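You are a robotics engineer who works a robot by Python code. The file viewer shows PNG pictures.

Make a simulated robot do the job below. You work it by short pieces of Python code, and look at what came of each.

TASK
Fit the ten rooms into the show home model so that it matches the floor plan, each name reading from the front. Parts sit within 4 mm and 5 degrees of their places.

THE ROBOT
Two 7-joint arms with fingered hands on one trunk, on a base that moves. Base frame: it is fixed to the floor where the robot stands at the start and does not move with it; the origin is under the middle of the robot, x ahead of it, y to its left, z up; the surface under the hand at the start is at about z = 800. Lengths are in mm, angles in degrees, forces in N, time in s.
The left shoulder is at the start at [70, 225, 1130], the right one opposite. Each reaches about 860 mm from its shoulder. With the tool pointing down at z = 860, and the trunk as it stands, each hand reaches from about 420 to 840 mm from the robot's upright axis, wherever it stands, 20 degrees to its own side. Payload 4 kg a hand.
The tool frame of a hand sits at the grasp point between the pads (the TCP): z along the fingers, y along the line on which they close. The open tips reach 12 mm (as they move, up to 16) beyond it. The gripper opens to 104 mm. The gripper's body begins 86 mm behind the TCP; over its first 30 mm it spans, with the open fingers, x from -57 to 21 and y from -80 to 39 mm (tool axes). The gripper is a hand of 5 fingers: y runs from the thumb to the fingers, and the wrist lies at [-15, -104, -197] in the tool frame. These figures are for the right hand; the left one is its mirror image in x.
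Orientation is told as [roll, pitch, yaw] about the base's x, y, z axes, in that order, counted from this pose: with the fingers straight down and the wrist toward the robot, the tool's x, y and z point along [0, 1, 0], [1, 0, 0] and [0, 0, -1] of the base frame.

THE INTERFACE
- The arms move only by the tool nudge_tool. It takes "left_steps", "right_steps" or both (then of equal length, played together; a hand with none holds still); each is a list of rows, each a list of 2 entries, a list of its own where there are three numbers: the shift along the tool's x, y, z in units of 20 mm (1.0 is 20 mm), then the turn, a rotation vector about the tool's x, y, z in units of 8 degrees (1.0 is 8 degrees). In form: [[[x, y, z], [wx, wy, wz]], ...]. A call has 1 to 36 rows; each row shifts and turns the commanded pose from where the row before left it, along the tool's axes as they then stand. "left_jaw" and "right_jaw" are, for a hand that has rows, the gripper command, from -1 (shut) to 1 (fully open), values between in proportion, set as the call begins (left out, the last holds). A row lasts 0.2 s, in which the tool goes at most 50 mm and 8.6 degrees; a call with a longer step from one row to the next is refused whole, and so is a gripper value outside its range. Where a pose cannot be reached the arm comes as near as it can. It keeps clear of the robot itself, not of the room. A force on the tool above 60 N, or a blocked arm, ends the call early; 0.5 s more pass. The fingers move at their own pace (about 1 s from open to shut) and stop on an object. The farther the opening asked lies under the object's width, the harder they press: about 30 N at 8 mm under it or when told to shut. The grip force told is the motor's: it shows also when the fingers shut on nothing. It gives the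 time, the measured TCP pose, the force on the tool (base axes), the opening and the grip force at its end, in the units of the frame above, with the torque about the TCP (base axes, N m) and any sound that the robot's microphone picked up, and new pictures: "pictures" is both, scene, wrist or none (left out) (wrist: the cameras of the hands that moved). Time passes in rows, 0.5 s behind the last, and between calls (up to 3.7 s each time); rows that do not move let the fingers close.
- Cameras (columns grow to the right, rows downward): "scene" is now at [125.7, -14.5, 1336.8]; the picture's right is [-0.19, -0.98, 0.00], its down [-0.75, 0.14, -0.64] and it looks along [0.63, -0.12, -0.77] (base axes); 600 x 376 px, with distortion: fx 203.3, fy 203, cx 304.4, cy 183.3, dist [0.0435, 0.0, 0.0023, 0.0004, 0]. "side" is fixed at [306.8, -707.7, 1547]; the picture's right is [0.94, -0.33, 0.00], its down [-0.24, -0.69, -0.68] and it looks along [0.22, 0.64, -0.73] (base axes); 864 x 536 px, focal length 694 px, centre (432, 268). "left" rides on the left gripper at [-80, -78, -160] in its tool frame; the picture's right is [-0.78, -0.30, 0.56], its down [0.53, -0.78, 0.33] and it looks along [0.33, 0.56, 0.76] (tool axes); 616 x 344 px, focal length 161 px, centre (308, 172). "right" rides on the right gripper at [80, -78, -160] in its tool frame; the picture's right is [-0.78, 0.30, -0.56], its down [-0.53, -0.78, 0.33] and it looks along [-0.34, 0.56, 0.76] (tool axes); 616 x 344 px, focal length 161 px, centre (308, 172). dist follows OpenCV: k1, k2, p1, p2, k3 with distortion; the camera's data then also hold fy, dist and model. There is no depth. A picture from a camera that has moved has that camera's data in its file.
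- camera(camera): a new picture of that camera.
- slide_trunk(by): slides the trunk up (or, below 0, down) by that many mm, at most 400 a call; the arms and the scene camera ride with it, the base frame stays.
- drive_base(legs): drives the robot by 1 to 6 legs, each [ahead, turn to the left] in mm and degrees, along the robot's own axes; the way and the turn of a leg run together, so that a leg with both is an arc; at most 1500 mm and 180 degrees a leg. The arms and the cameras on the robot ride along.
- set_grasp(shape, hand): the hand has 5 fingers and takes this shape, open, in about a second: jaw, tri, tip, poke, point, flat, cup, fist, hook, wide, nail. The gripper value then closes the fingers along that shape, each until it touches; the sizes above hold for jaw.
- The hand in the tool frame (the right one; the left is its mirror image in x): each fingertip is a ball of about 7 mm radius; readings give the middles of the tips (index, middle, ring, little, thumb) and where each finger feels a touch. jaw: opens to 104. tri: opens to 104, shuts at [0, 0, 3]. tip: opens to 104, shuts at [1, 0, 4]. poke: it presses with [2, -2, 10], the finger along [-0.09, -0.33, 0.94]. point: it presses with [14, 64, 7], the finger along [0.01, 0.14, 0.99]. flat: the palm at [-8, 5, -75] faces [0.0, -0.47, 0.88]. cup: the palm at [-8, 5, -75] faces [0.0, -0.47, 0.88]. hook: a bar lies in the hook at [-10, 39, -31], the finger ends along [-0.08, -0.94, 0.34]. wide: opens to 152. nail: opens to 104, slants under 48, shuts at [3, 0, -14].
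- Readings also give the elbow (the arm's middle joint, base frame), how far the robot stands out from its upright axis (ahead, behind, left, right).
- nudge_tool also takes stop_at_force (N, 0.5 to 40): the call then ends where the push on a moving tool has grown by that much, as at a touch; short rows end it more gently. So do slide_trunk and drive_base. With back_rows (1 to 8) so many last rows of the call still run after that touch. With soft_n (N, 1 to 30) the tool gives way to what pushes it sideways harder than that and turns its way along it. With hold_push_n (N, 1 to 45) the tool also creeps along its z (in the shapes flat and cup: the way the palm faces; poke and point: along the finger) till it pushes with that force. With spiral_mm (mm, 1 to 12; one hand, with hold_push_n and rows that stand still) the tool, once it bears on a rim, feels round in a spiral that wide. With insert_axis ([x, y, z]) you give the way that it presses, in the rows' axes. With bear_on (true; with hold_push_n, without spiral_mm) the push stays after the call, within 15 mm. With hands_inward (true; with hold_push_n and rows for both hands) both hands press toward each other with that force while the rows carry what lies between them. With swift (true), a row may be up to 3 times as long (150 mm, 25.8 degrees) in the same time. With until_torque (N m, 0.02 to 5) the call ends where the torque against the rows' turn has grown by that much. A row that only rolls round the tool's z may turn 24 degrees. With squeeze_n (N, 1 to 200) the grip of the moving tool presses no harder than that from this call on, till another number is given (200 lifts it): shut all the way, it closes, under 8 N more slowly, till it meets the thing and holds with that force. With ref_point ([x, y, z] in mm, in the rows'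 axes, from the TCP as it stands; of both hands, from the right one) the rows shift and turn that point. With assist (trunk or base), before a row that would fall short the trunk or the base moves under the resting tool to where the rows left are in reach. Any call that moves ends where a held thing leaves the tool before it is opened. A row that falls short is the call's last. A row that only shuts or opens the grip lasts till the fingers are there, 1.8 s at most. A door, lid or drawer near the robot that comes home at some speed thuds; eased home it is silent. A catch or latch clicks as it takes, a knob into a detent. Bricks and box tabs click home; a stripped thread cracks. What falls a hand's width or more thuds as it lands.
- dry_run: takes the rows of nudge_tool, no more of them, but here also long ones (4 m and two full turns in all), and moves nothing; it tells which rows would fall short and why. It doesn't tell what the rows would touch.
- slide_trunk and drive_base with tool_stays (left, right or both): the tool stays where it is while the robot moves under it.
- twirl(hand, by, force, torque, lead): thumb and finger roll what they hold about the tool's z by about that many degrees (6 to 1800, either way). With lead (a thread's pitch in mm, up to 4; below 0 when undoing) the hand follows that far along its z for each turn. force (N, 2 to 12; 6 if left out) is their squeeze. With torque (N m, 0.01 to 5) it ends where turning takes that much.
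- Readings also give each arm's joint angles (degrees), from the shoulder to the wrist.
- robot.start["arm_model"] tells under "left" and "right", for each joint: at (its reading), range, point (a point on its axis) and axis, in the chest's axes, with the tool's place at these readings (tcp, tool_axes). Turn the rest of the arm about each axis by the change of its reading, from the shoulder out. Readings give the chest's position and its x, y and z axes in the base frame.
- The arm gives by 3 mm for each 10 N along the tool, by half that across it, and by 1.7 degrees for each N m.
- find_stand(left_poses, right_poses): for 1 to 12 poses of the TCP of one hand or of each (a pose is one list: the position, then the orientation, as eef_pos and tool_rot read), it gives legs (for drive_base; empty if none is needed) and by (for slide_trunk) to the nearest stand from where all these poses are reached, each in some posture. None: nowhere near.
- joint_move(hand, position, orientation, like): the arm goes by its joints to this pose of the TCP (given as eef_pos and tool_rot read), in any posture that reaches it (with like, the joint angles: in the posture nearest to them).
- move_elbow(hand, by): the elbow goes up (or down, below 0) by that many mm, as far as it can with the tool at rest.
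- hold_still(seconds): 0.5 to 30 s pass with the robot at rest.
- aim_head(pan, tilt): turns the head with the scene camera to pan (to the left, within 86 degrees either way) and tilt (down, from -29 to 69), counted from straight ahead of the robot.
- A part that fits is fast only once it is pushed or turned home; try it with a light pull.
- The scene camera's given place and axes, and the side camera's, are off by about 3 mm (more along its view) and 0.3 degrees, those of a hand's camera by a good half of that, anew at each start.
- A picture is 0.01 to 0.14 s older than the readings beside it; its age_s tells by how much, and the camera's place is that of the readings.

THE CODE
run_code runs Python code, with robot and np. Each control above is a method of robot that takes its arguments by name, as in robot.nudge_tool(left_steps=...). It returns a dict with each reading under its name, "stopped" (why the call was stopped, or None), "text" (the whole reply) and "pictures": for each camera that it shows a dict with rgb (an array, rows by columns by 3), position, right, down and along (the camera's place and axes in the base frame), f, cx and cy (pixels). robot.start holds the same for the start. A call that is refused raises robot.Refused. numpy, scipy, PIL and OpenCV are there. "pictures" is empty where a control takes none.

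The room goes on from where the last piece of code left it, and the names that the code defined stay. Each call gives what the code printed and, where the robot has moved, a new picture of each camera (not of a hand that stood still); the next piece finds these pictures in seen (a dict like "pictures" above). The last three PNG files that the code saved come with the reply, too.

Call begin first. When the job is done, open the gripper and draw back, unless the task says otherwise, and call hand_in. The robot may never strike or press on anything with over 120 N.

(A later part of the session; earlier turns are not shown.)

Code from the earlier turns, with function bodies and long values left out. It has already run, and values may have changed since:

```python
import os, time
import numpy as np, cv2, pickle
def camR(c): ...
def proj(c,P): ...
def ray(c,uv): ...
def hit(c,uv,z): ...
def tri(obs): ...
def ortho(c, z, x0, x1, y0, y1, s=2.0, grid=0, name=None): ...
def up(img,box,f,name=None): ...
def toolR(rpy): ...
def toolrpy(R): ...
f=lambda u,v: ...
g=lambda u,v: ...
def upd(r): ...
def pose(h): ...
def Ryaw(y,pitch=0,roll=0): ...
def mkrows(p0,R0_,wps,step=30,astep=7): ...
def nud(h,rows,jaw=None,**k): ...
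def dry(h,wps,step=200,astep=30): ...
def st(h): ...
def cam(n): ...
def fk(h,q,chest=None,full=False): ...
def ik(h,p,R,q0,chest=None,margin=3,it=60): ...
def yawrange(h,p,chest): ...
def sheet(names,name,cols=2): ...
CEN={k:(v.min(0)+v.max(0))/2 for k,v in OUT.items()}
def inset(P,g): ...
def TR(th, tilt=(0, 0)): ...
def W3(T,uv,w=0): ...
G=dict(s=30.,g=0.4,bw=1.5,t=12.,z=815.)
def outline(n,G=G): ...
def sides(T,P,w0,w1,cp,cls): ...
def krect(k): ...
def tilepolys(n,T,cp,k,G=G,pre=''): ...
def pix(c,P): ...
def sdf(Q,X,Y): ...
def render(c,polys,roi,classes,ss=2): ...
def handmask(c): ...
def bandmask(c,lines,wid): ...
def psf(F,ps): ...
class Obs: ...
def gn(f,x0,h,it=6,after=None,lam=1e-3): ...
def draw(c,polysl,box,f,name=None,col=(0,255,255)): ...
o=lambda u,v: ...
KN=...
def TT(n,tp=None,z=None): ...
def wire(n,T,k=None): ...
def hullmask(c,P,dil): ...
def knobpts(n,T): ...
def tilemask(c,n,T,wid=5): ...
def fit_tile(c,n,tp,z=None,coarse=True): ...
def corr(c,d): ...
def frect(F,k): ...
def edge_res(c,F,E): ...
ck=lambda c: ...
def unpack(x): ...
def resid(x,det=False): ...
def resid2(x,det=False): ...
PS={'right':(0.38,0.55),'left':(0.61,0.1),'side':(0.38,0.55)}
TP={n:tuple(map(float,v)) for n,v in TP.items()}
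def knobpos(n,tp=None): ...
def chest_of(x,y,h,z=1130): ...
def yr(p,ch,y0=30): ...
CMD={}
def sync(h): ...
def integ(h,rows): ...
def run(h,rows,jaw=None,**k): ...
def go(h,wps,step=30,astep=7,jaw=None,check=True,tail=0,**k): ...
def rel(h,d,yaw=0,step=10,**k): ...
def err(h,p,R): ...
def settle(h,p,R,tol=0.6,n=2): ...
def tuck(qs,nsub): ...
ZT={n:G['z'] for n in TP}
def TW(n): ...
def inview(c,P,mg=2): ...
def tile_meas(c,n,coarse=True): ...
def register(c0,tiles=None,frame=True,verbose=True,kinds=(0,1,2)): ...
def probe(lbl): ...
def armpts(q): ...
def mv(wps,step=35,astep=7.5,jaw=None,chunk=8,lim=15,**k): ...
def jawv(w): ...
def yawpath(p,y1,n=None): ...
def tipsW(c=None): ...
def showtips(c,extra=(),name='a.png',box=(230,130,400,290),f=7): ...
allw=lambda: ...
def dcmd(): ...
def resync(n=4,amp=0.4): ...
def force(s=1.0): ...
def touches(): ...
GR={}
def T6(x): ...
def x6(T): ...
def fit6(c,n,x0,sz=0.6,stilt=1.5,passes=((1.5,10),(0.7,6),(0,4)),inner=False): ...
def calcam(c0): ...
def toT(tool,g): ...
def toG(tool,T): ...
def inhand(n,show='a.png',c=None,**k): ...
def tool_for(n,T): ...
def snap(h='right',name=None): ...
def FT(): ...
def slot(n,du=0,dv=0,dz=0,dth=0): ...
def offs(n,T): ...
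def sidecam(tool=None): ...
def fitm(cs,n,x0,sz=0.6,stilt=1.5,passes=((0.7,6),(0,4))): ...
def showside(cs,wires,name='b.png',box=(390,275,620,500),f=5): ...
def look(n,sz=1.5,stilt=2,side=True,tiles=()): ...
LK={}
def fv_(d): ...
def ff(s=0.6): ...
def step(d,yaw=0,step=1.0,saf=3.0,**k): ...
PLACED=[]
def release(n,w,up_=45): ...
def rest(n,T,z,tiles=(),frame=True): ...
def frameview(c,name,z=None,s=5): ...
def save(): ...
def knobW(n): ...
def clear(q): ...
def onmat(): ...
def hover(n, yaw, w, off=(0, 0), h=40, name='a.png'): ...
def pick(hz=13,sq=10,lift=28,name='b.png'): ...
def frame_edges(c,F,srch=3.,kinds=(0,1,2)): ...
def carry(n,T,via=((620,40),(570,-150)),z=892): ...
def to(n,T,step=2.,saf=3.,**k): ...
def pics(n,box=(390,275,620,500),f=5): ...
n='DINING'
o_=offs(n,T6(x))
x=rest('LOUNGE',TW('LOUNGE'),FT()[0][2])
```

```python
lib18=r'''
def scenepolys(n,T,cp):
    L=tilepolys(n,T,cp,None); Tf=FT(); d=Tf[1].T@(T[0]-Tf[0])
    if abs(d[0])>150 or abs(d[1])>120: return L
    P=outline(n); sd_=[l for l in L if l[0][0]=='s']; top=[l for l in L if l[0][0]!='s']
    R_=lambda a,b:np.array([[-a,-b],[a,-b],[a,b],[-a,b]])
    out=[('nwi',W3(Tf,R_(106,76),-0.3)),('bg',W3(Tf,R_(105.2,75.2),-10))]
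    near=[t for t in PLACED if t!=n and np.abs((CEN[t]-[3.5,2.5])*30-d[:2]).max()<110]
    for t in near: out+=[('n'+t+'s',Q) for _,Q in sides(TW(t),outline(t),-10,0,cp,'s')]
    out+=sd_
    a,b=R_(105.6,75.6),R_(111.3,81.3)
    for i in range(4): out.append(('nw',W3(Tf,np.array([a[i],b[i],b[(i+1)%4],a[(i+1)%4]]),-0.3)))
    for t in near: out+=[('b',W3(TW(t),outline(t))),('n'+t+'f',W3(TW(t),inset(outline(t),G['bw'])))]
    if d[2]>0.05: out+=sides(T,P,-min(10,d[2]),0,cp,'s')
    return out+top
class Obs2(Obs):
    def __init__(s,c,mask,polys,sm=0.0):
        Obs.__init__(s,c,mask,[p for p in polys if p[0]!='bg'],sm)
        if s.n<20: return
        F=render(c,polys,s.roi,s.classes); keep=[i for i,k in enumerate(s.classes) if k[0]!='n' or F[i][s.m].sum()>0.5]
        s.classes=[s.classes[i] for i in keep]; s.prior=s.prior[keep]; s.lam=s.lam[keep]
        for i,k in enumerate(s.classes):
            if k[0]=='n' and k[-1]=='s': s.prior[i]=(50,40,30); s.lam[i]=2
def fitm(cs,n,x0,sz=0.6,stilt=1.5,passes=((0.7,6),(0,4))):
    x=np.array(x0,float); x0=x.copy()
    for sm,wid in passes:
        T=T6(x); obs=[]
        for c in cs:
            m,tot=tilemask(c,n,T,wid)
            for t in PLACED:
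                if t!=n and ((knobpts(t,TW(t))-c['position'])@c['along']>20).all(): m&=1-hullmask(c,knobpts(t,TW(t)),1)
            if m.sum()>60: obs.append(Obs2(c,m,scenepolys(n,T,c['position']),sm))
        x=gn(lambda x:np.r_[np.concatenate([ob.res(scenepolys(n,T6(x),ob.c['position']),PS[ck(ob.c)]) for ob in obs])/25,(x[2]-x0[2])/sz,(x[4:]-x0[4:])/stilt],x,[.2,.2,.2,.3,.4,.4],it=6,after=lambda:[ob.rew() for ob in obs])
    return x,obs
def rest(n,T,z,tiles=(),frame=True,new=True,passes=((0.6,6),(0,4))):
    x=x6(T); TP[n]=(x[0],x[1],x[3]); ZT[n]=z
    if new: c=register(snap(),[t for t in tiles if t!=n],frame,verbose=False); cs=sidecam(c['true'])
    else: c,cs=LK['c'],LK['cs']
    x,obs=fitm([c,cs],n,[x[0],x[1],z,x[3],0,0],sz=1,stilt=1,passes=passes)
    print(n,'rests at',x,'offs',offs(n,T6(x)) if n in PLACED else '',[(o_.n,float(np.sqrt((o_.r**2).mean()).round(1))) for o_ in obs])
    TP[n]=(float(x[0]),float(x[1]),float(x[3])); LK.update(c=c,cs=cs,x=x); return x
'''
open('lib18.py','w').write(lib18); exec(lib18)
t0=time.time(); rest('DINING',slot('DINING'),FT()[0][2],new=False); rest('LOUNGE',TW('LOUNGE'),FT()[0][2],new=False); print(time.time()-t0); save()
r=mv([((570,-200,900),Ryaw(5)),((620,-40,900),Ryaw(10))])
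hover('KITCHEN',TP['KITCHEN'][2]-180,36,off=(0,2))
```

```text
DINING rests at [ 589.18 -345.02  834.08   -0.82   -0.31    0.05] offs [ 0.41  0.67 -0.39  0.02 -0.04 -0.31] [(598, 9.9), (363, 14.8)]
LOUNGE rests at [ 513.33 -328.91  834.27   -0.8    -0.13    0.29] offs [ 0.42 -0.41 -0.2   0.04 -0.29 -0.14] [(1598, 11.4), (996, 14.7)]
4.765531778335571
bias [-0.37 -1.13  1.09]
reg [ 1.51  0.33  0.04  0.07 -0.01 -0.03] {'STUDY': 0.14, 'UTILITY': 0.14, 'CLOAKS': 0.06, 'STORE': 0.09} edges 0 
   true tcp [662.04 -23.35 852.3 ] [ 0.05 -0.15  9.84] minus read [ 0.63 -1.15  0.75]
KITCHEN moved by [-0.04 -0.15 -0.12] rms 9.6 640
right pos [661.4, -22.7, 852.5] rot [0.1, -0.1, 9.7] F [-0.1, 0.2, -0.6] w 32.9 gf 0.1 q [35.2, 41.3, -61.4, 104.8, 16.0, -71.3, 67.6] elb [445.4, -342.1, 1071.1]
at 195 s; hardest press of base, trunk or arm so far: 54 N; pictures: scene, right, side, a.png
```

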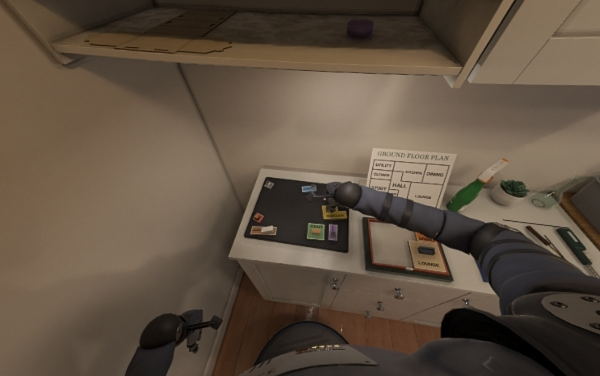

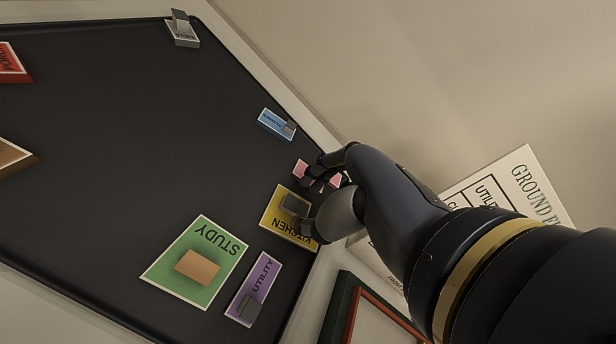

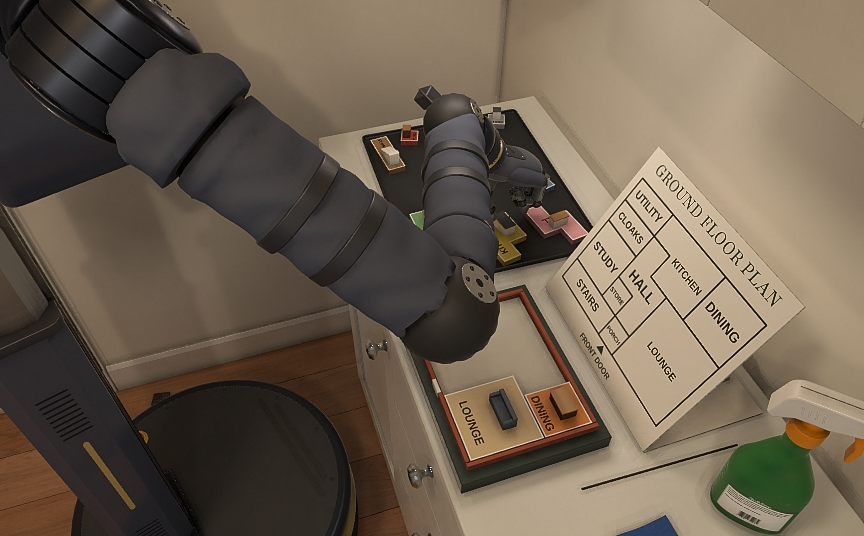

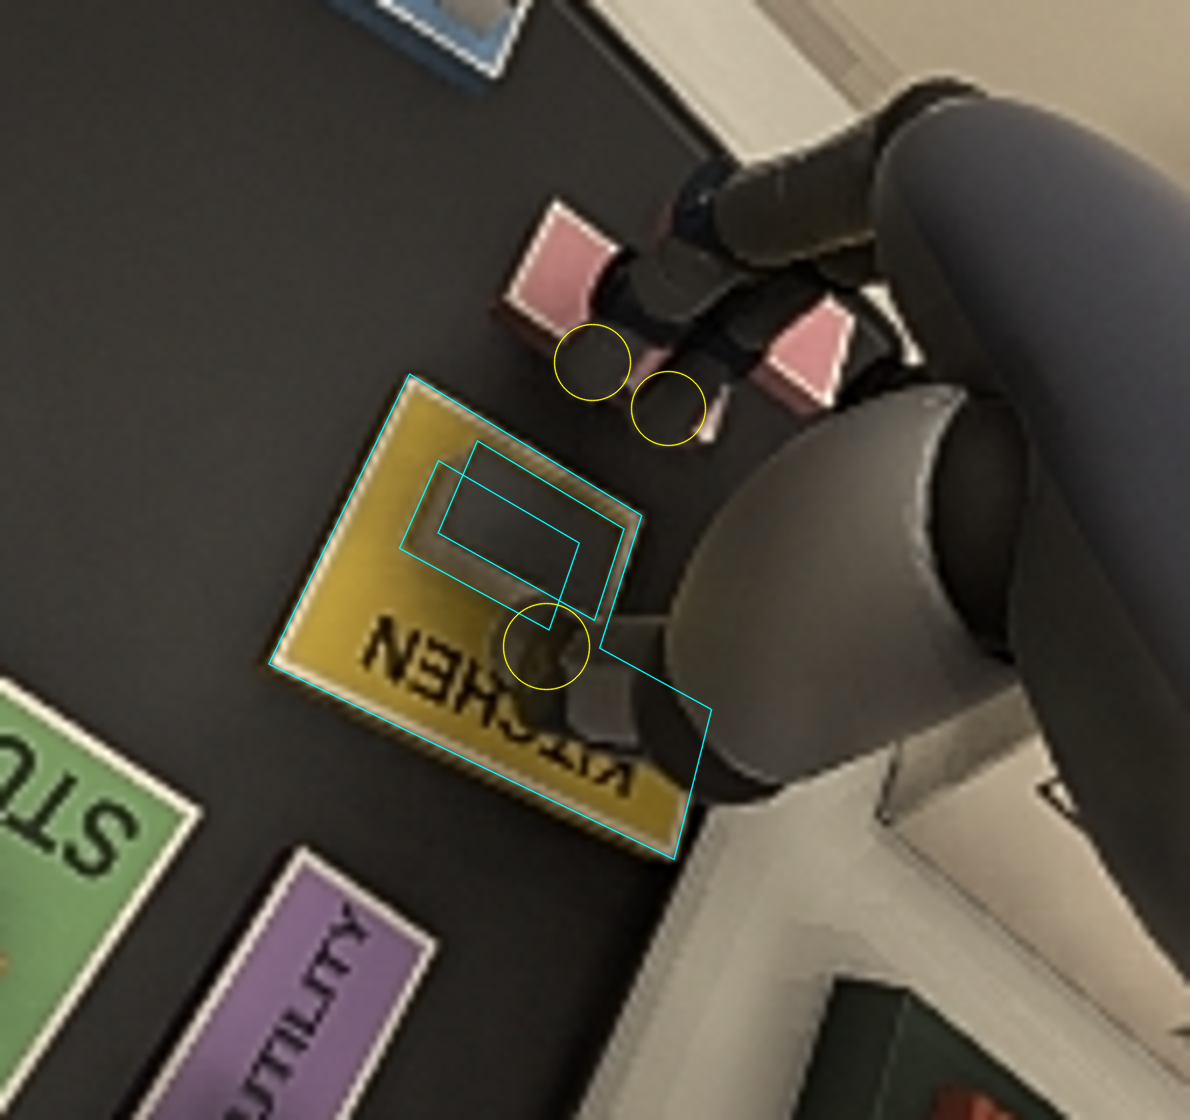

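```python
lib19=r'''
def putmat(n,xy,dyaw,w):
    T0=toT(CMD['right'],GR[n]); th=x6(T0)[3]+dyaw
    kl=np.array(KN[n][:2]); R=TR(th); cen=np.array([xy[0],xy[1],G['z']])-R@np.r_[kl,0]
    p1,R1=tool_for(n,(cen,R)); y0=toolrpy(CMD['right'][1])[2]
    if y0<-130: y0+=360
    p0=CMD['right'][0]; z=max(p0[2],872)
    mv([((p0[0],p0[1],z),None)]); mv(yawpath((p1[0],p1[1],z),y0+dyaw)+[(p1+[0,0,10],R1)]); print('bias',resync(2))
    inhand(n,None,sz=.3,stilt=.5)
    p1,R1=tool_for(n,(cen,R))
    r=go('right',[(p1+[0,0,4],R1)],step=3,check=False,stop_at_force=3)
    r=go('right',[(p1+[0,0,-2],R1)],step=1,check=False,stop_at_force=2); print(force(.6)); st('right')
    T=release(n,w); rest(n,T,G['z'],onmat(),False,passes=((1.2,8),(0.6,6),(0,4))); save()
'''
open('lib19.py','w').write(lib19); exec(lib19)
n='KITCHEN'
for y in (-60,120): print(y,dry('right',yawpath((630,90,870),y)+[((630,90,825),None)])['text'][:60])
ok=pick(hz=14)
```

```text
-60 every row is in reach
right fingertips at the last pose, as 
120 every row is in reach
right fingertips at the last pose, as 
right pos [662.5, -22.5, 829.7] rot [0.1, -0.1, 9.7] F [0.8, 0.1, -0.7] w 32.9 gf 0.1 q [33.6, 40.1, -62.0, 101.5, 13.8, -68.4, 68.0] elb [441.8, -336.7, 1066.4]
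[ 0.31 -0.07 -0.31] []
grip 8.5 9.9 [[8.6, 13.1, 5.3], [-8.5, 14.4, 4.7], [-25.2, -5.7, -63.5], [-36.3, -7.7, -68.2], [0.2, -15.2, 4.4]] ['right_touch: [[8.9, 7.5, 4.9], [-10.1, 8.7, 3.7], -, -, [-0.5, -10.5, 3.3]]']
inhand KITCHEN change [ 3.04 -0.22 -0.    3.61  0.06 -0.  ] now [ 658.35  -40.    814.41 -166.55    0.06   -0.  ] rms 9.8 in tool [-16.6   -7.31  15.07]
weight [-0.05  0.01 -0.43] ['right_touch: [[9.2, 8.0, 5.1], [-9.1, 9.0, 4.4], -, -, [0.0, -10.3, 2.7]]']
inhand KITCHEN change [-0.48 -0.15 -0.14 -1.24 -0.92 -0.33] now [ 659.14  -39.97  841.   -167.89   -0.86   -0.25] rms 25.1 in tool [-16.66  -7.8   15.2 ]
at 202 s; hardest press of base, trunk or arm so far: 54 N; pictures: scene, right, side, b.png
```

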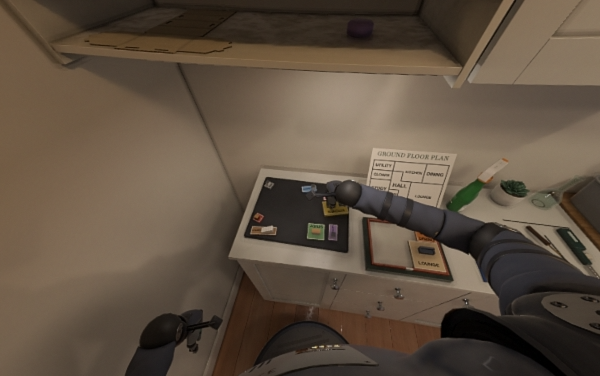

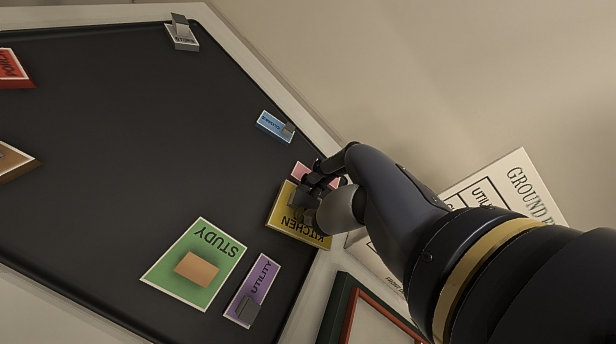

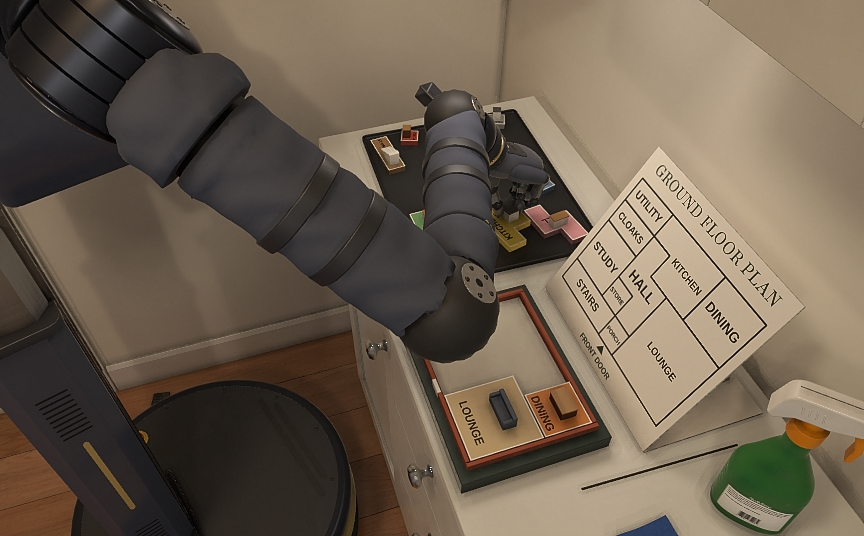

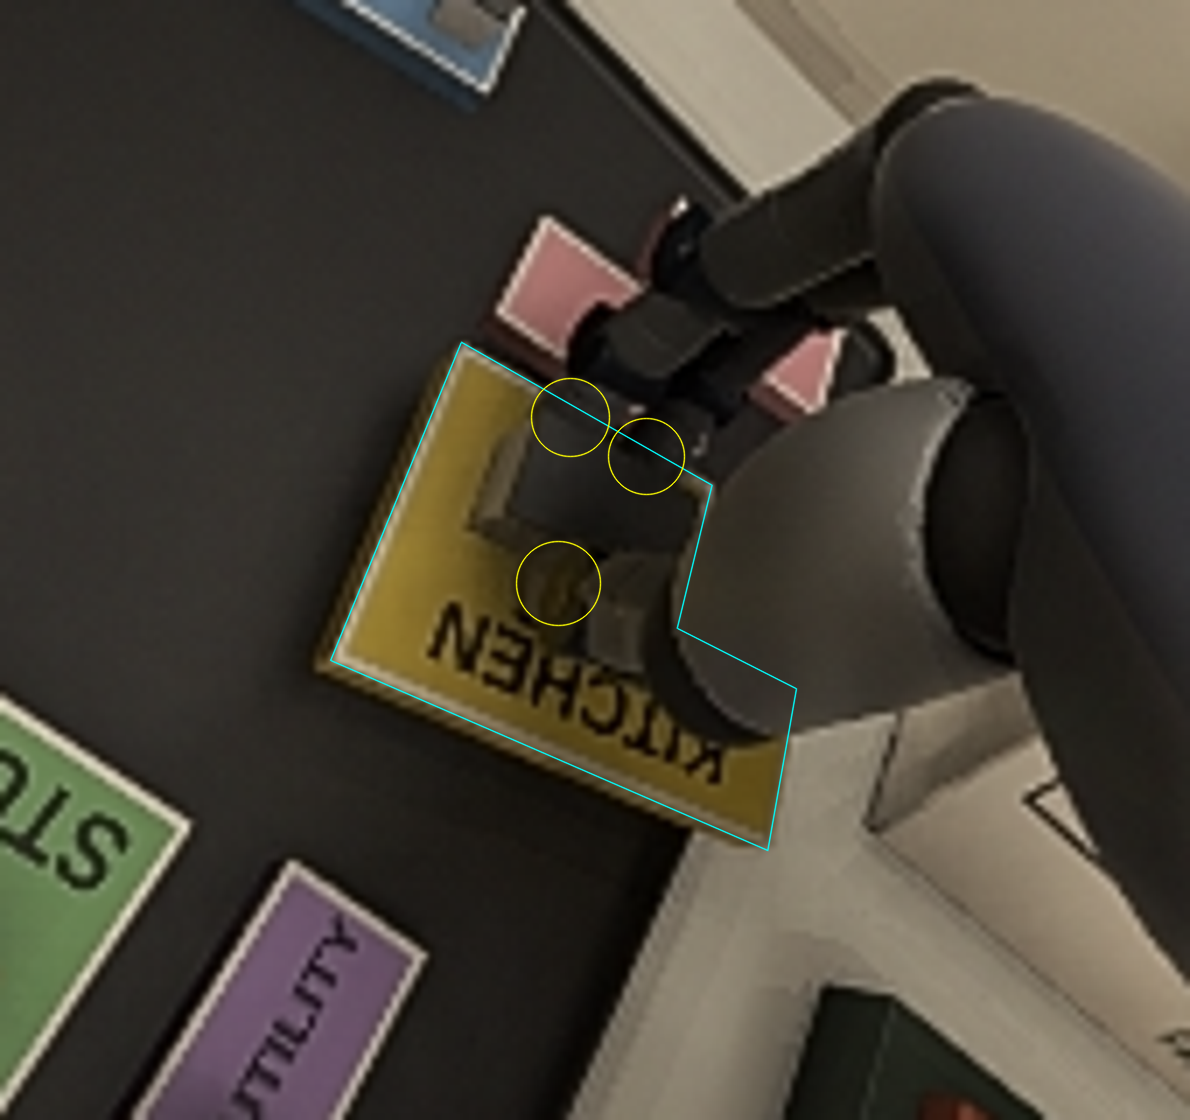

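```python
putmat(n,(640,120),-62,32)
hover(n,TP[n][2]%360,36,off=(2,1))
```

```text
bias [0.9  1.65 1.34]
inhand KITCHEN change [ 0.07  0.08  0.72 -0.   -0.39  0.68] now [624.19 118.24 825.43 130.36   0.05   0.44] rms 8.3 in tool [-16.54  -7.83  14.49]
STOPPED: stopped in row 6 (right hand): the force on the tool changed by as much as was asked; the commanded pose now lies on the row's line, as far along as the tool got
[-0.34 -0.19  0.4 ]
right pos [641.8, 120.0, 828.9] rot [1.7, -0.2, -52.5] F [0.4, -0.4, 0.6] w 10.0 gf 9.8 q [43.3, -1.8, -62.3, 63.7, 3.8, -107.4, 119.4] elb [448.3, -101.2, 1047.9]
released 32.5 [] [ 0.07 -0.19 -0.24]
KITCHEN rests at [624.22 116.06 814.38 130.09   0.23  -0.03] offs  [(608, 7.4), (386, 8.8)]
bias [-0.88  0.64 -0.64]
reg [-0.77  0.48 -0.15  0.04 -0.07 -0.06] {'STUDY': 0.1, 'UTILITY': 0.06, 'STAIRS': 0.05} edges 0 
   true tcp [639.16 119.68 853.18] [  0.21   0.32 130.23] minus read [-0.04 -0.88 -0.55]
KITCHEN moved by [0.07 0.12 0.09] rms 12.3 622
right pos [638.7, 119.5, 853.1] rot [0.2, 0.3, 130.2] F [0.4, 0.1, -1.1] w 36.0 gf 0.0 q [62.2, 17.0, -79.9, 54.3, 105.3, -70.0, -86.6] elb [532.8, -180.7, 1134.4]
at 223 s; hardest press of base, trunk or arm so far: 54 N; pictures: scene, right, side, a.png
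```

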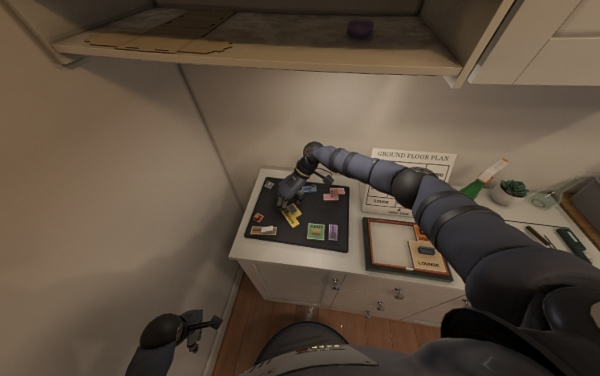

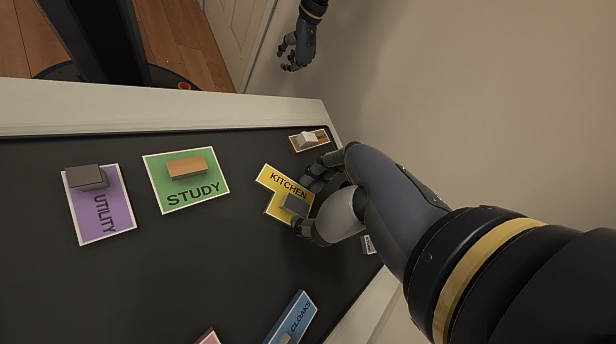

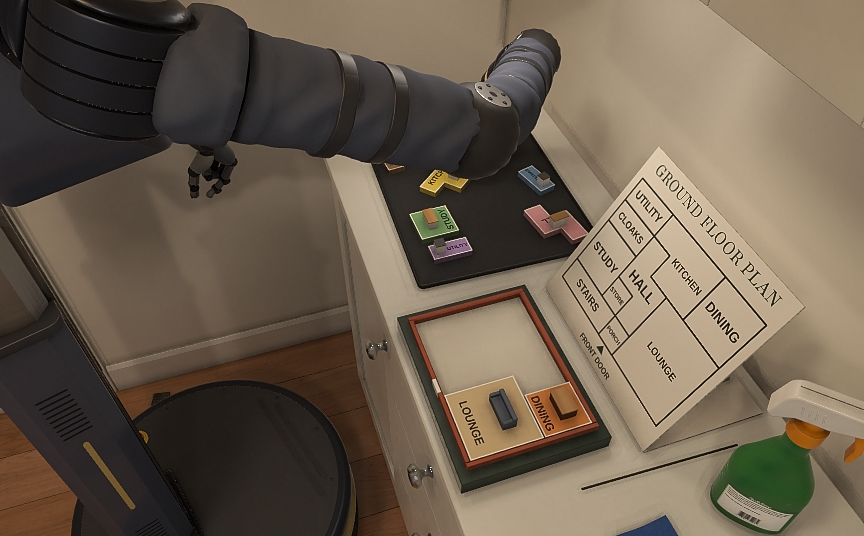

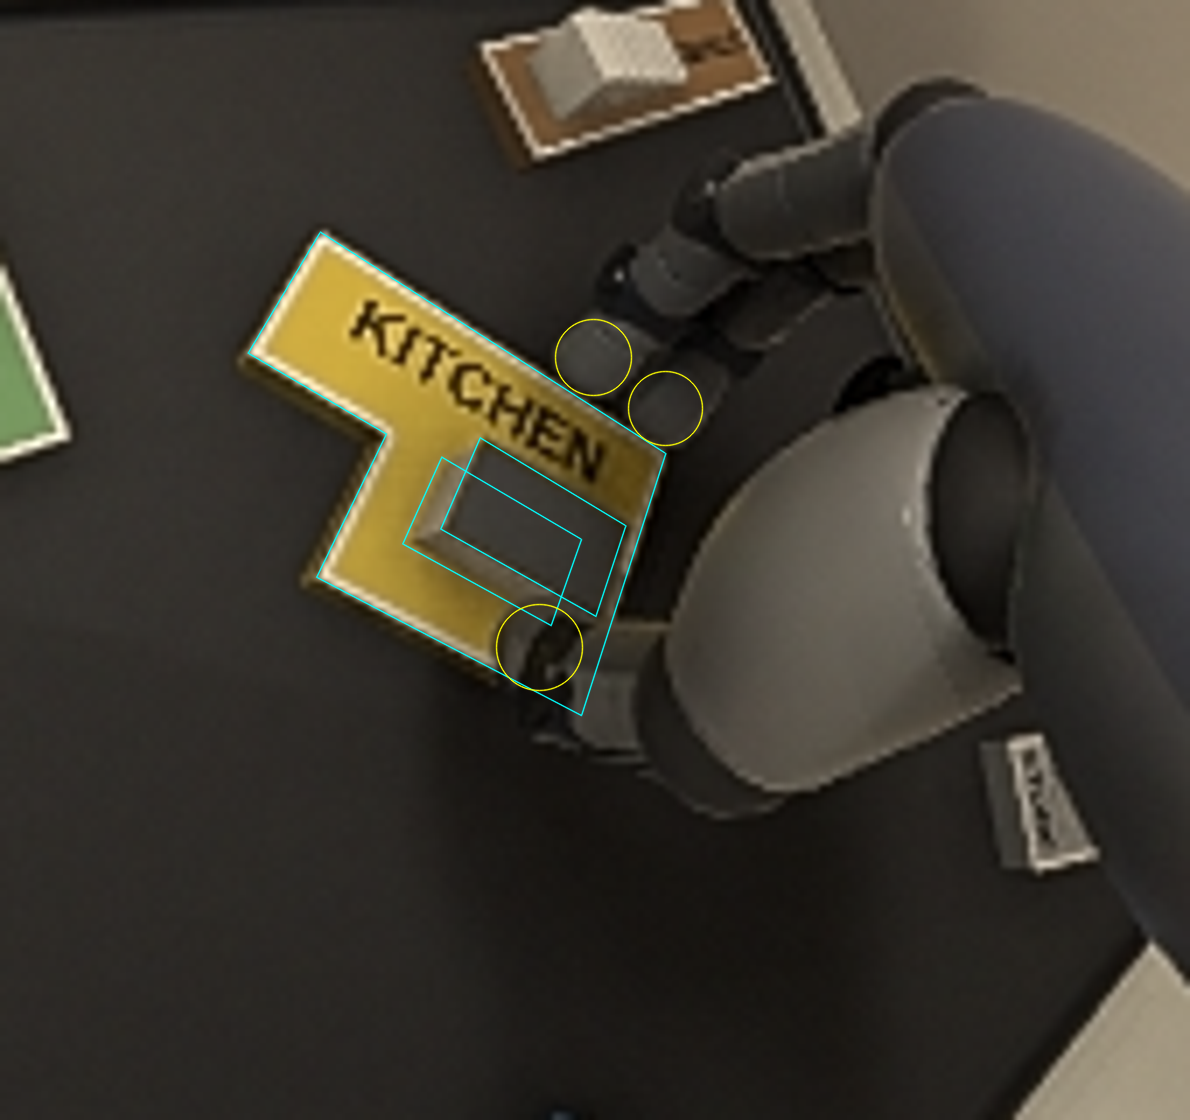

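```python
if pick(hz=13.5,name='c.png'):
    carry(n,slot(n,-42,-7,22)); look(n)
    to(n,slot(n,-42,-7,6),step=4); look(n)
    to(n,slot(n,-42,-7,1.8)); look(n); pics(n)
```

```text
right pos [639.4, 119.0, 827.4] rot [0.1, 0.3, 130.2] F [0.0, -0.4, -0.2] w 36.0 gf 0.1 q [60.2, 14.9, -79.5, 49.6, 104.8, -69.4, -90.2] elb [523.5, -177.2, 1123.1]
[-0.23 -0.15 -0.23] []
grip 11.9 9.6 [[8.3, 13.6, 4.0], [-9.1, 11.8, 3.7], [-25.0, -6.3, -63.0], [-36.4, -7.1, -69.1], [0.0, -14.9, 3.2]] ['right_touch: [[8.5, 8.5, 3.9], [-9.1, 7.1, 4.0], -, -, [0.1, -9.6, 3.1]]']
inhand KITCHEN change [ 0.91 -0.77  0.02 -2.82  0.15  0.15] now [625.13 115.29 814.43 127.26   0.15   0.15] rms 8.7 in tool [13.25  6.96 14.04]
weight [ 0.15  0.07 -0.36] ['right_touch: [[9.4, 8.4, 3.6], [-8.2, 8.1, 4.4], -, -, [0.1, -10.4, 2.5]]']
inhand KITCHEN change [ 0.09 -0.36 -0.22  1.18  0.02 -0.19] now [625.77 115.01 842.85 128.36   0.12  -0.13] rms 10.4 in tool [13.41  6.62 14.26]
bias [ 0.26 -0.71  0.57]
right pos [577.4, -241.4, 871.5] rot [0.3, 0.2, 1.2] F [-0.4, -0.5, 0.5] w 11.9 gf 10.1 q [29.3, 84.1, -73.7, 126.2, 11.8, -52.3, 92.6] elb [360.4, -497.5, 1233.9]
KITCHEN offs [-40.16  -6.26  22.21  -0.22  -0.58   0.08] [(585, 20.0), (207, 23.3)] slip [-0.34 -0.06  0.53] true-cmd [ 0.54 -0.82  0.18]
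  F(u,v,w) [-0.11  0.05 -0.22] w 12.0
KITCHEN offs [-41.35  -7.46   7.41   1.    -0.03  -0.46] [(586, 9.4), (178, 18.7)] slip [-0.23 -0.57 -0.48] true-cmd [ 0.08 -0.33  0.99]
  F(u,v,w) [-0.06  0.16 -0.5 ] w 12.3
KITCHEN offs [-42.64  -5.8    3.18  -0.96  -0.23  -0.27] [(575, 9.7), (169, 19.1)] slip [ 0.07  0.06 -0.01] true-cmd [1.12 0.6  1.41]
at 241 s; hardest press of base, trunk or arm so far: 54 N; pictures: scene, right, side, c.png, b.png, a.png
```

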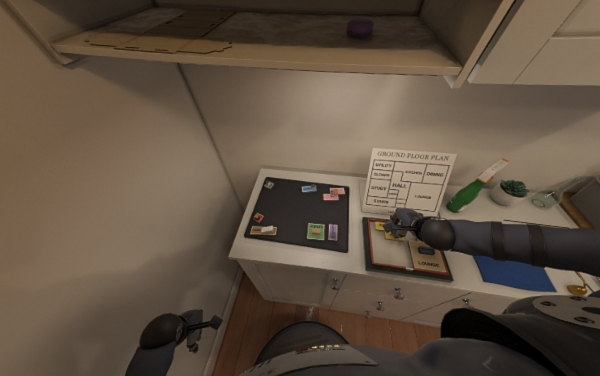

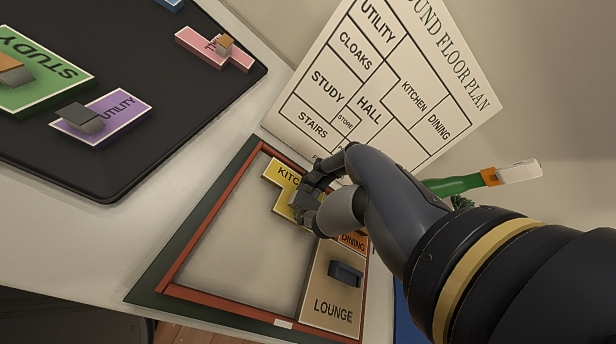

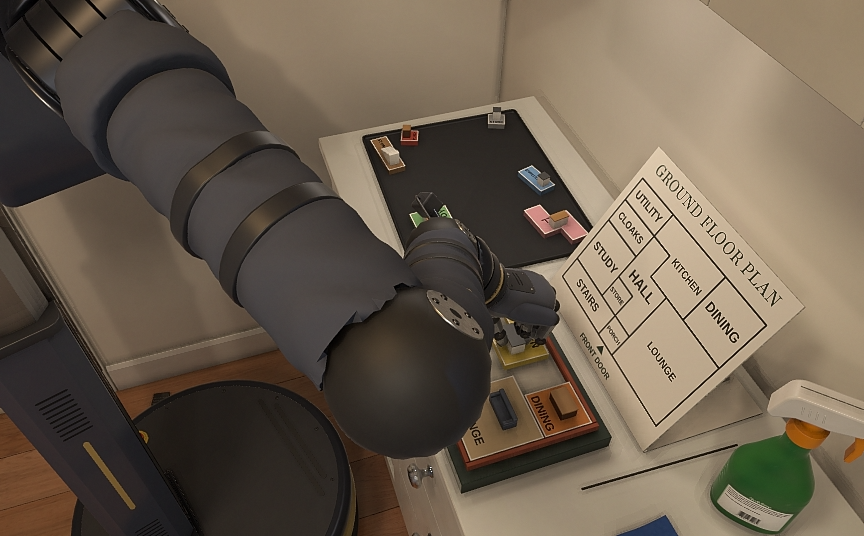

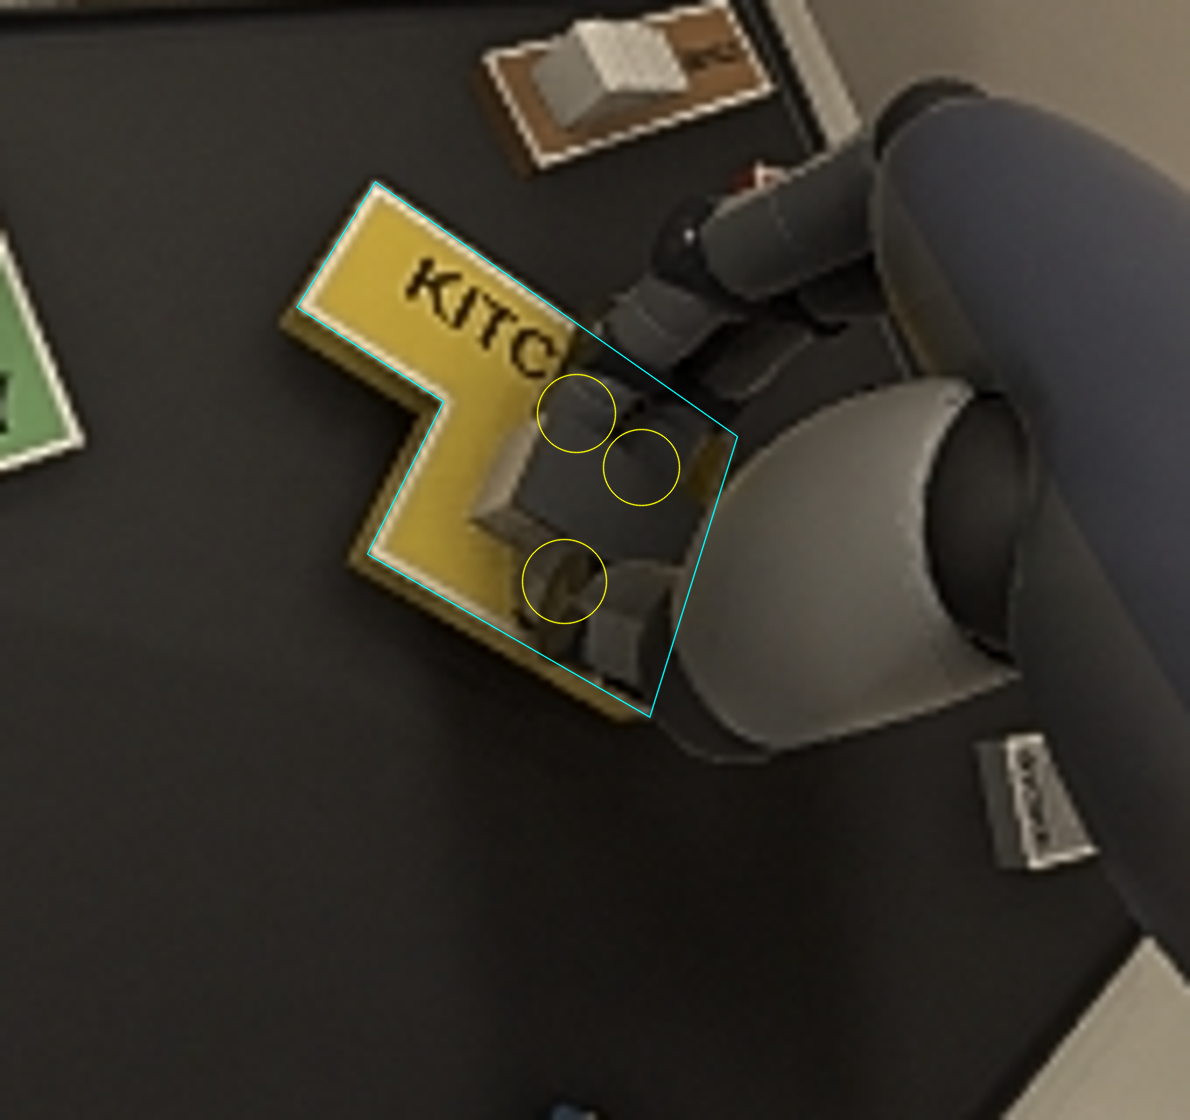

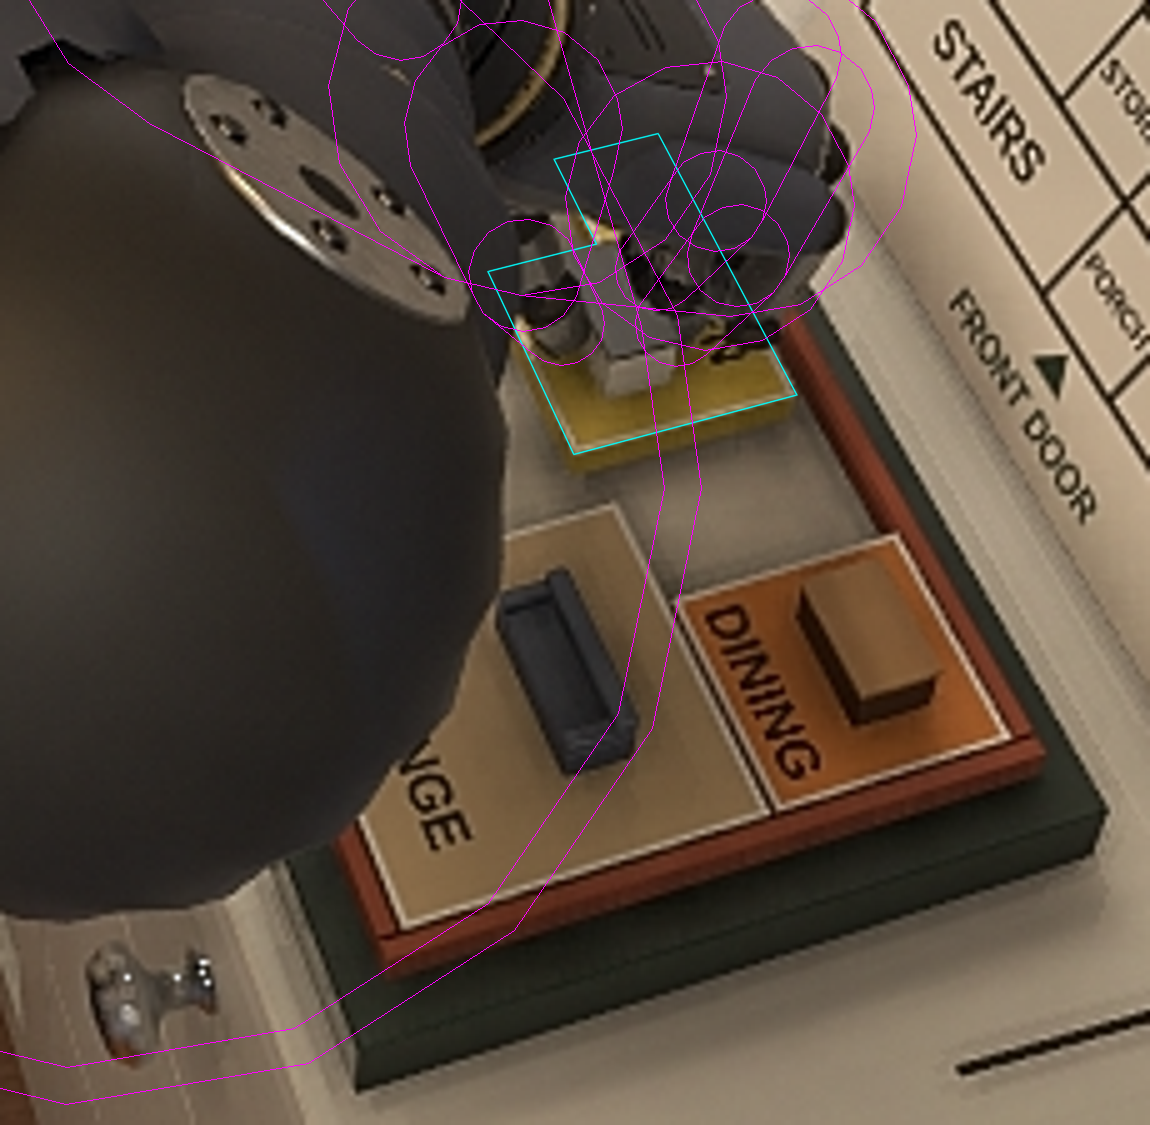

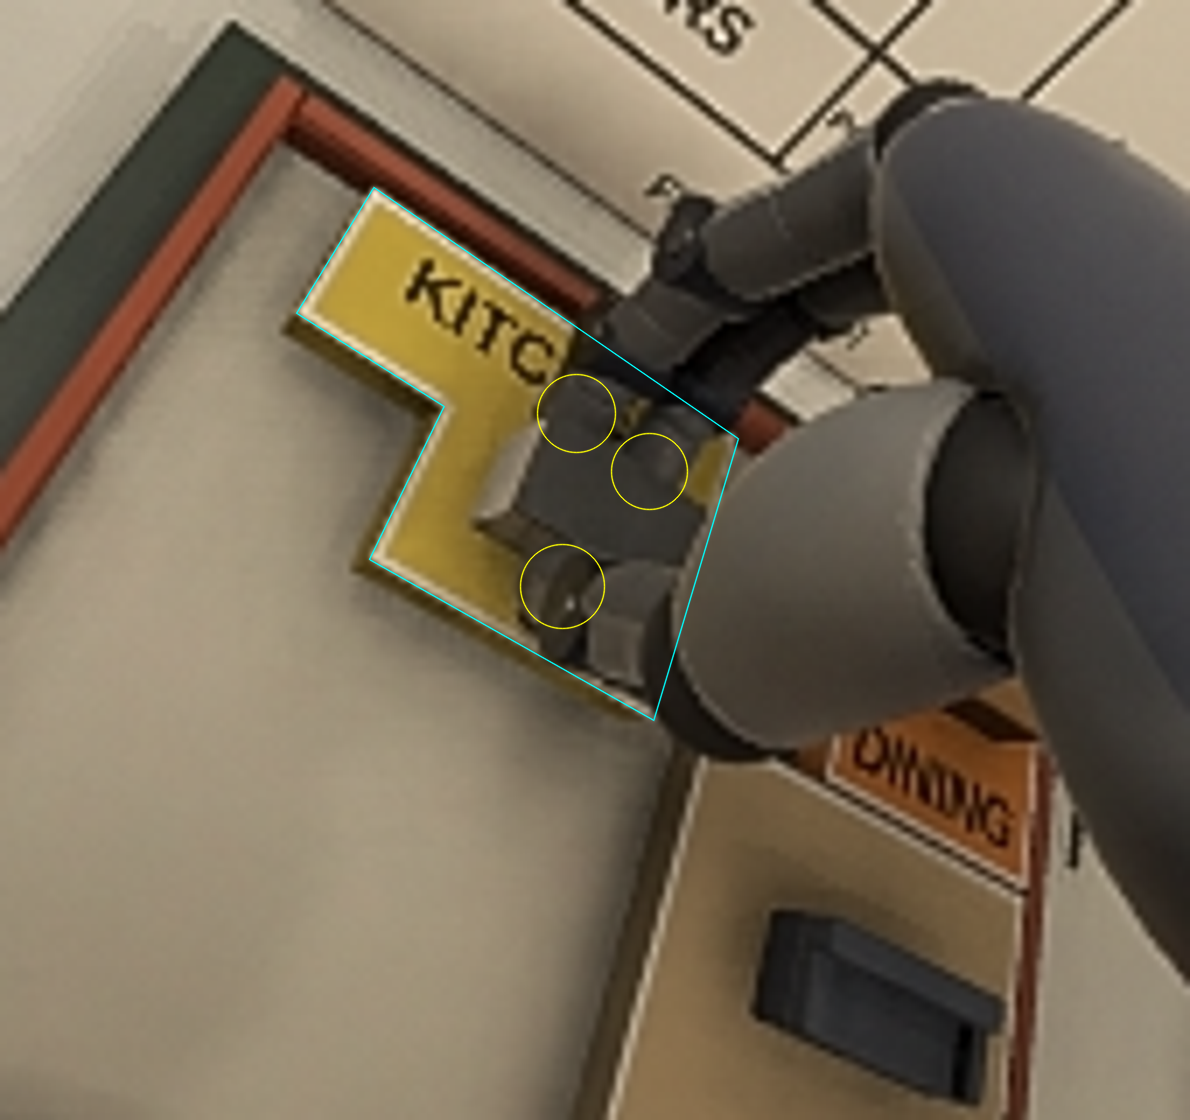

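```python
to(n,slot(n,-37,1.6,1.5),step=2,saf=4); look(n)
r,f=step((14,0,0),step=2,saf=4); x=look(n)
if not r['stopped']:
    o_=offs(n,T6(x)); r,f=step((-o_[0]-3,0,0),step=3,saf=4); x=look(n)
    o_=offs(n,T6(x)); r,f=step((-o_[0]+2.3,0,-1.0),step=1,saf=4); x=look(n)
pics(n)
```

```text
F(u,v,w) [-0.23 -0.86 -0.23] w 12.3
KITCHEN offs [-36.85   0.51   2.09  -0.11  -0.52  -0.13] [(586, 9.3), (194, 15.5)] slip [-0.02 -0.41  0.03] true-cmd [-0.75  0.02  0.72]
  step (14, 0, 0) F(u,v,w) [-0.46 -1.73 -0.32] w 12.3
KITCHEN offs [-22.79   0.61   1.52  -0.07  -1.5    0.72] [(582, 9.5), (244, 16.3)] slip [ 0.49 -0.6   0.09] true-cmd [-0.02 -0.53  0.24]
  step (np.float64(19.79242234281005), 0, 0) F(u,v,w) [-0.3   0.42 -0.65] w 12.3
KITCHEN offs [-3.17  0.16  1.73 -0.52 -0.9   0.03] [(575, 9.3), (339, 13.8)] slip [-0.2   0.29  0.14] true-cmd [-0.78 -0.14  0.6 ]
  step (np.float64(5.468483471461351), 0, -1.0) F(u,v,w) [-2.11 -0.14  0.18] w 12.3
KITCHEN offs [ 1.35  0.36  0.1  -0.04 -0.16  0.28] [(580, 8.9), (385, 14.1)] slip [0.24 0.16 0.02] true-cmd [-0.71  0.55 -0.02]
at 250 s; hardest press of base, trunk or arm so far: 54 N; pictures: scene, right, side, b.png, a.png
```

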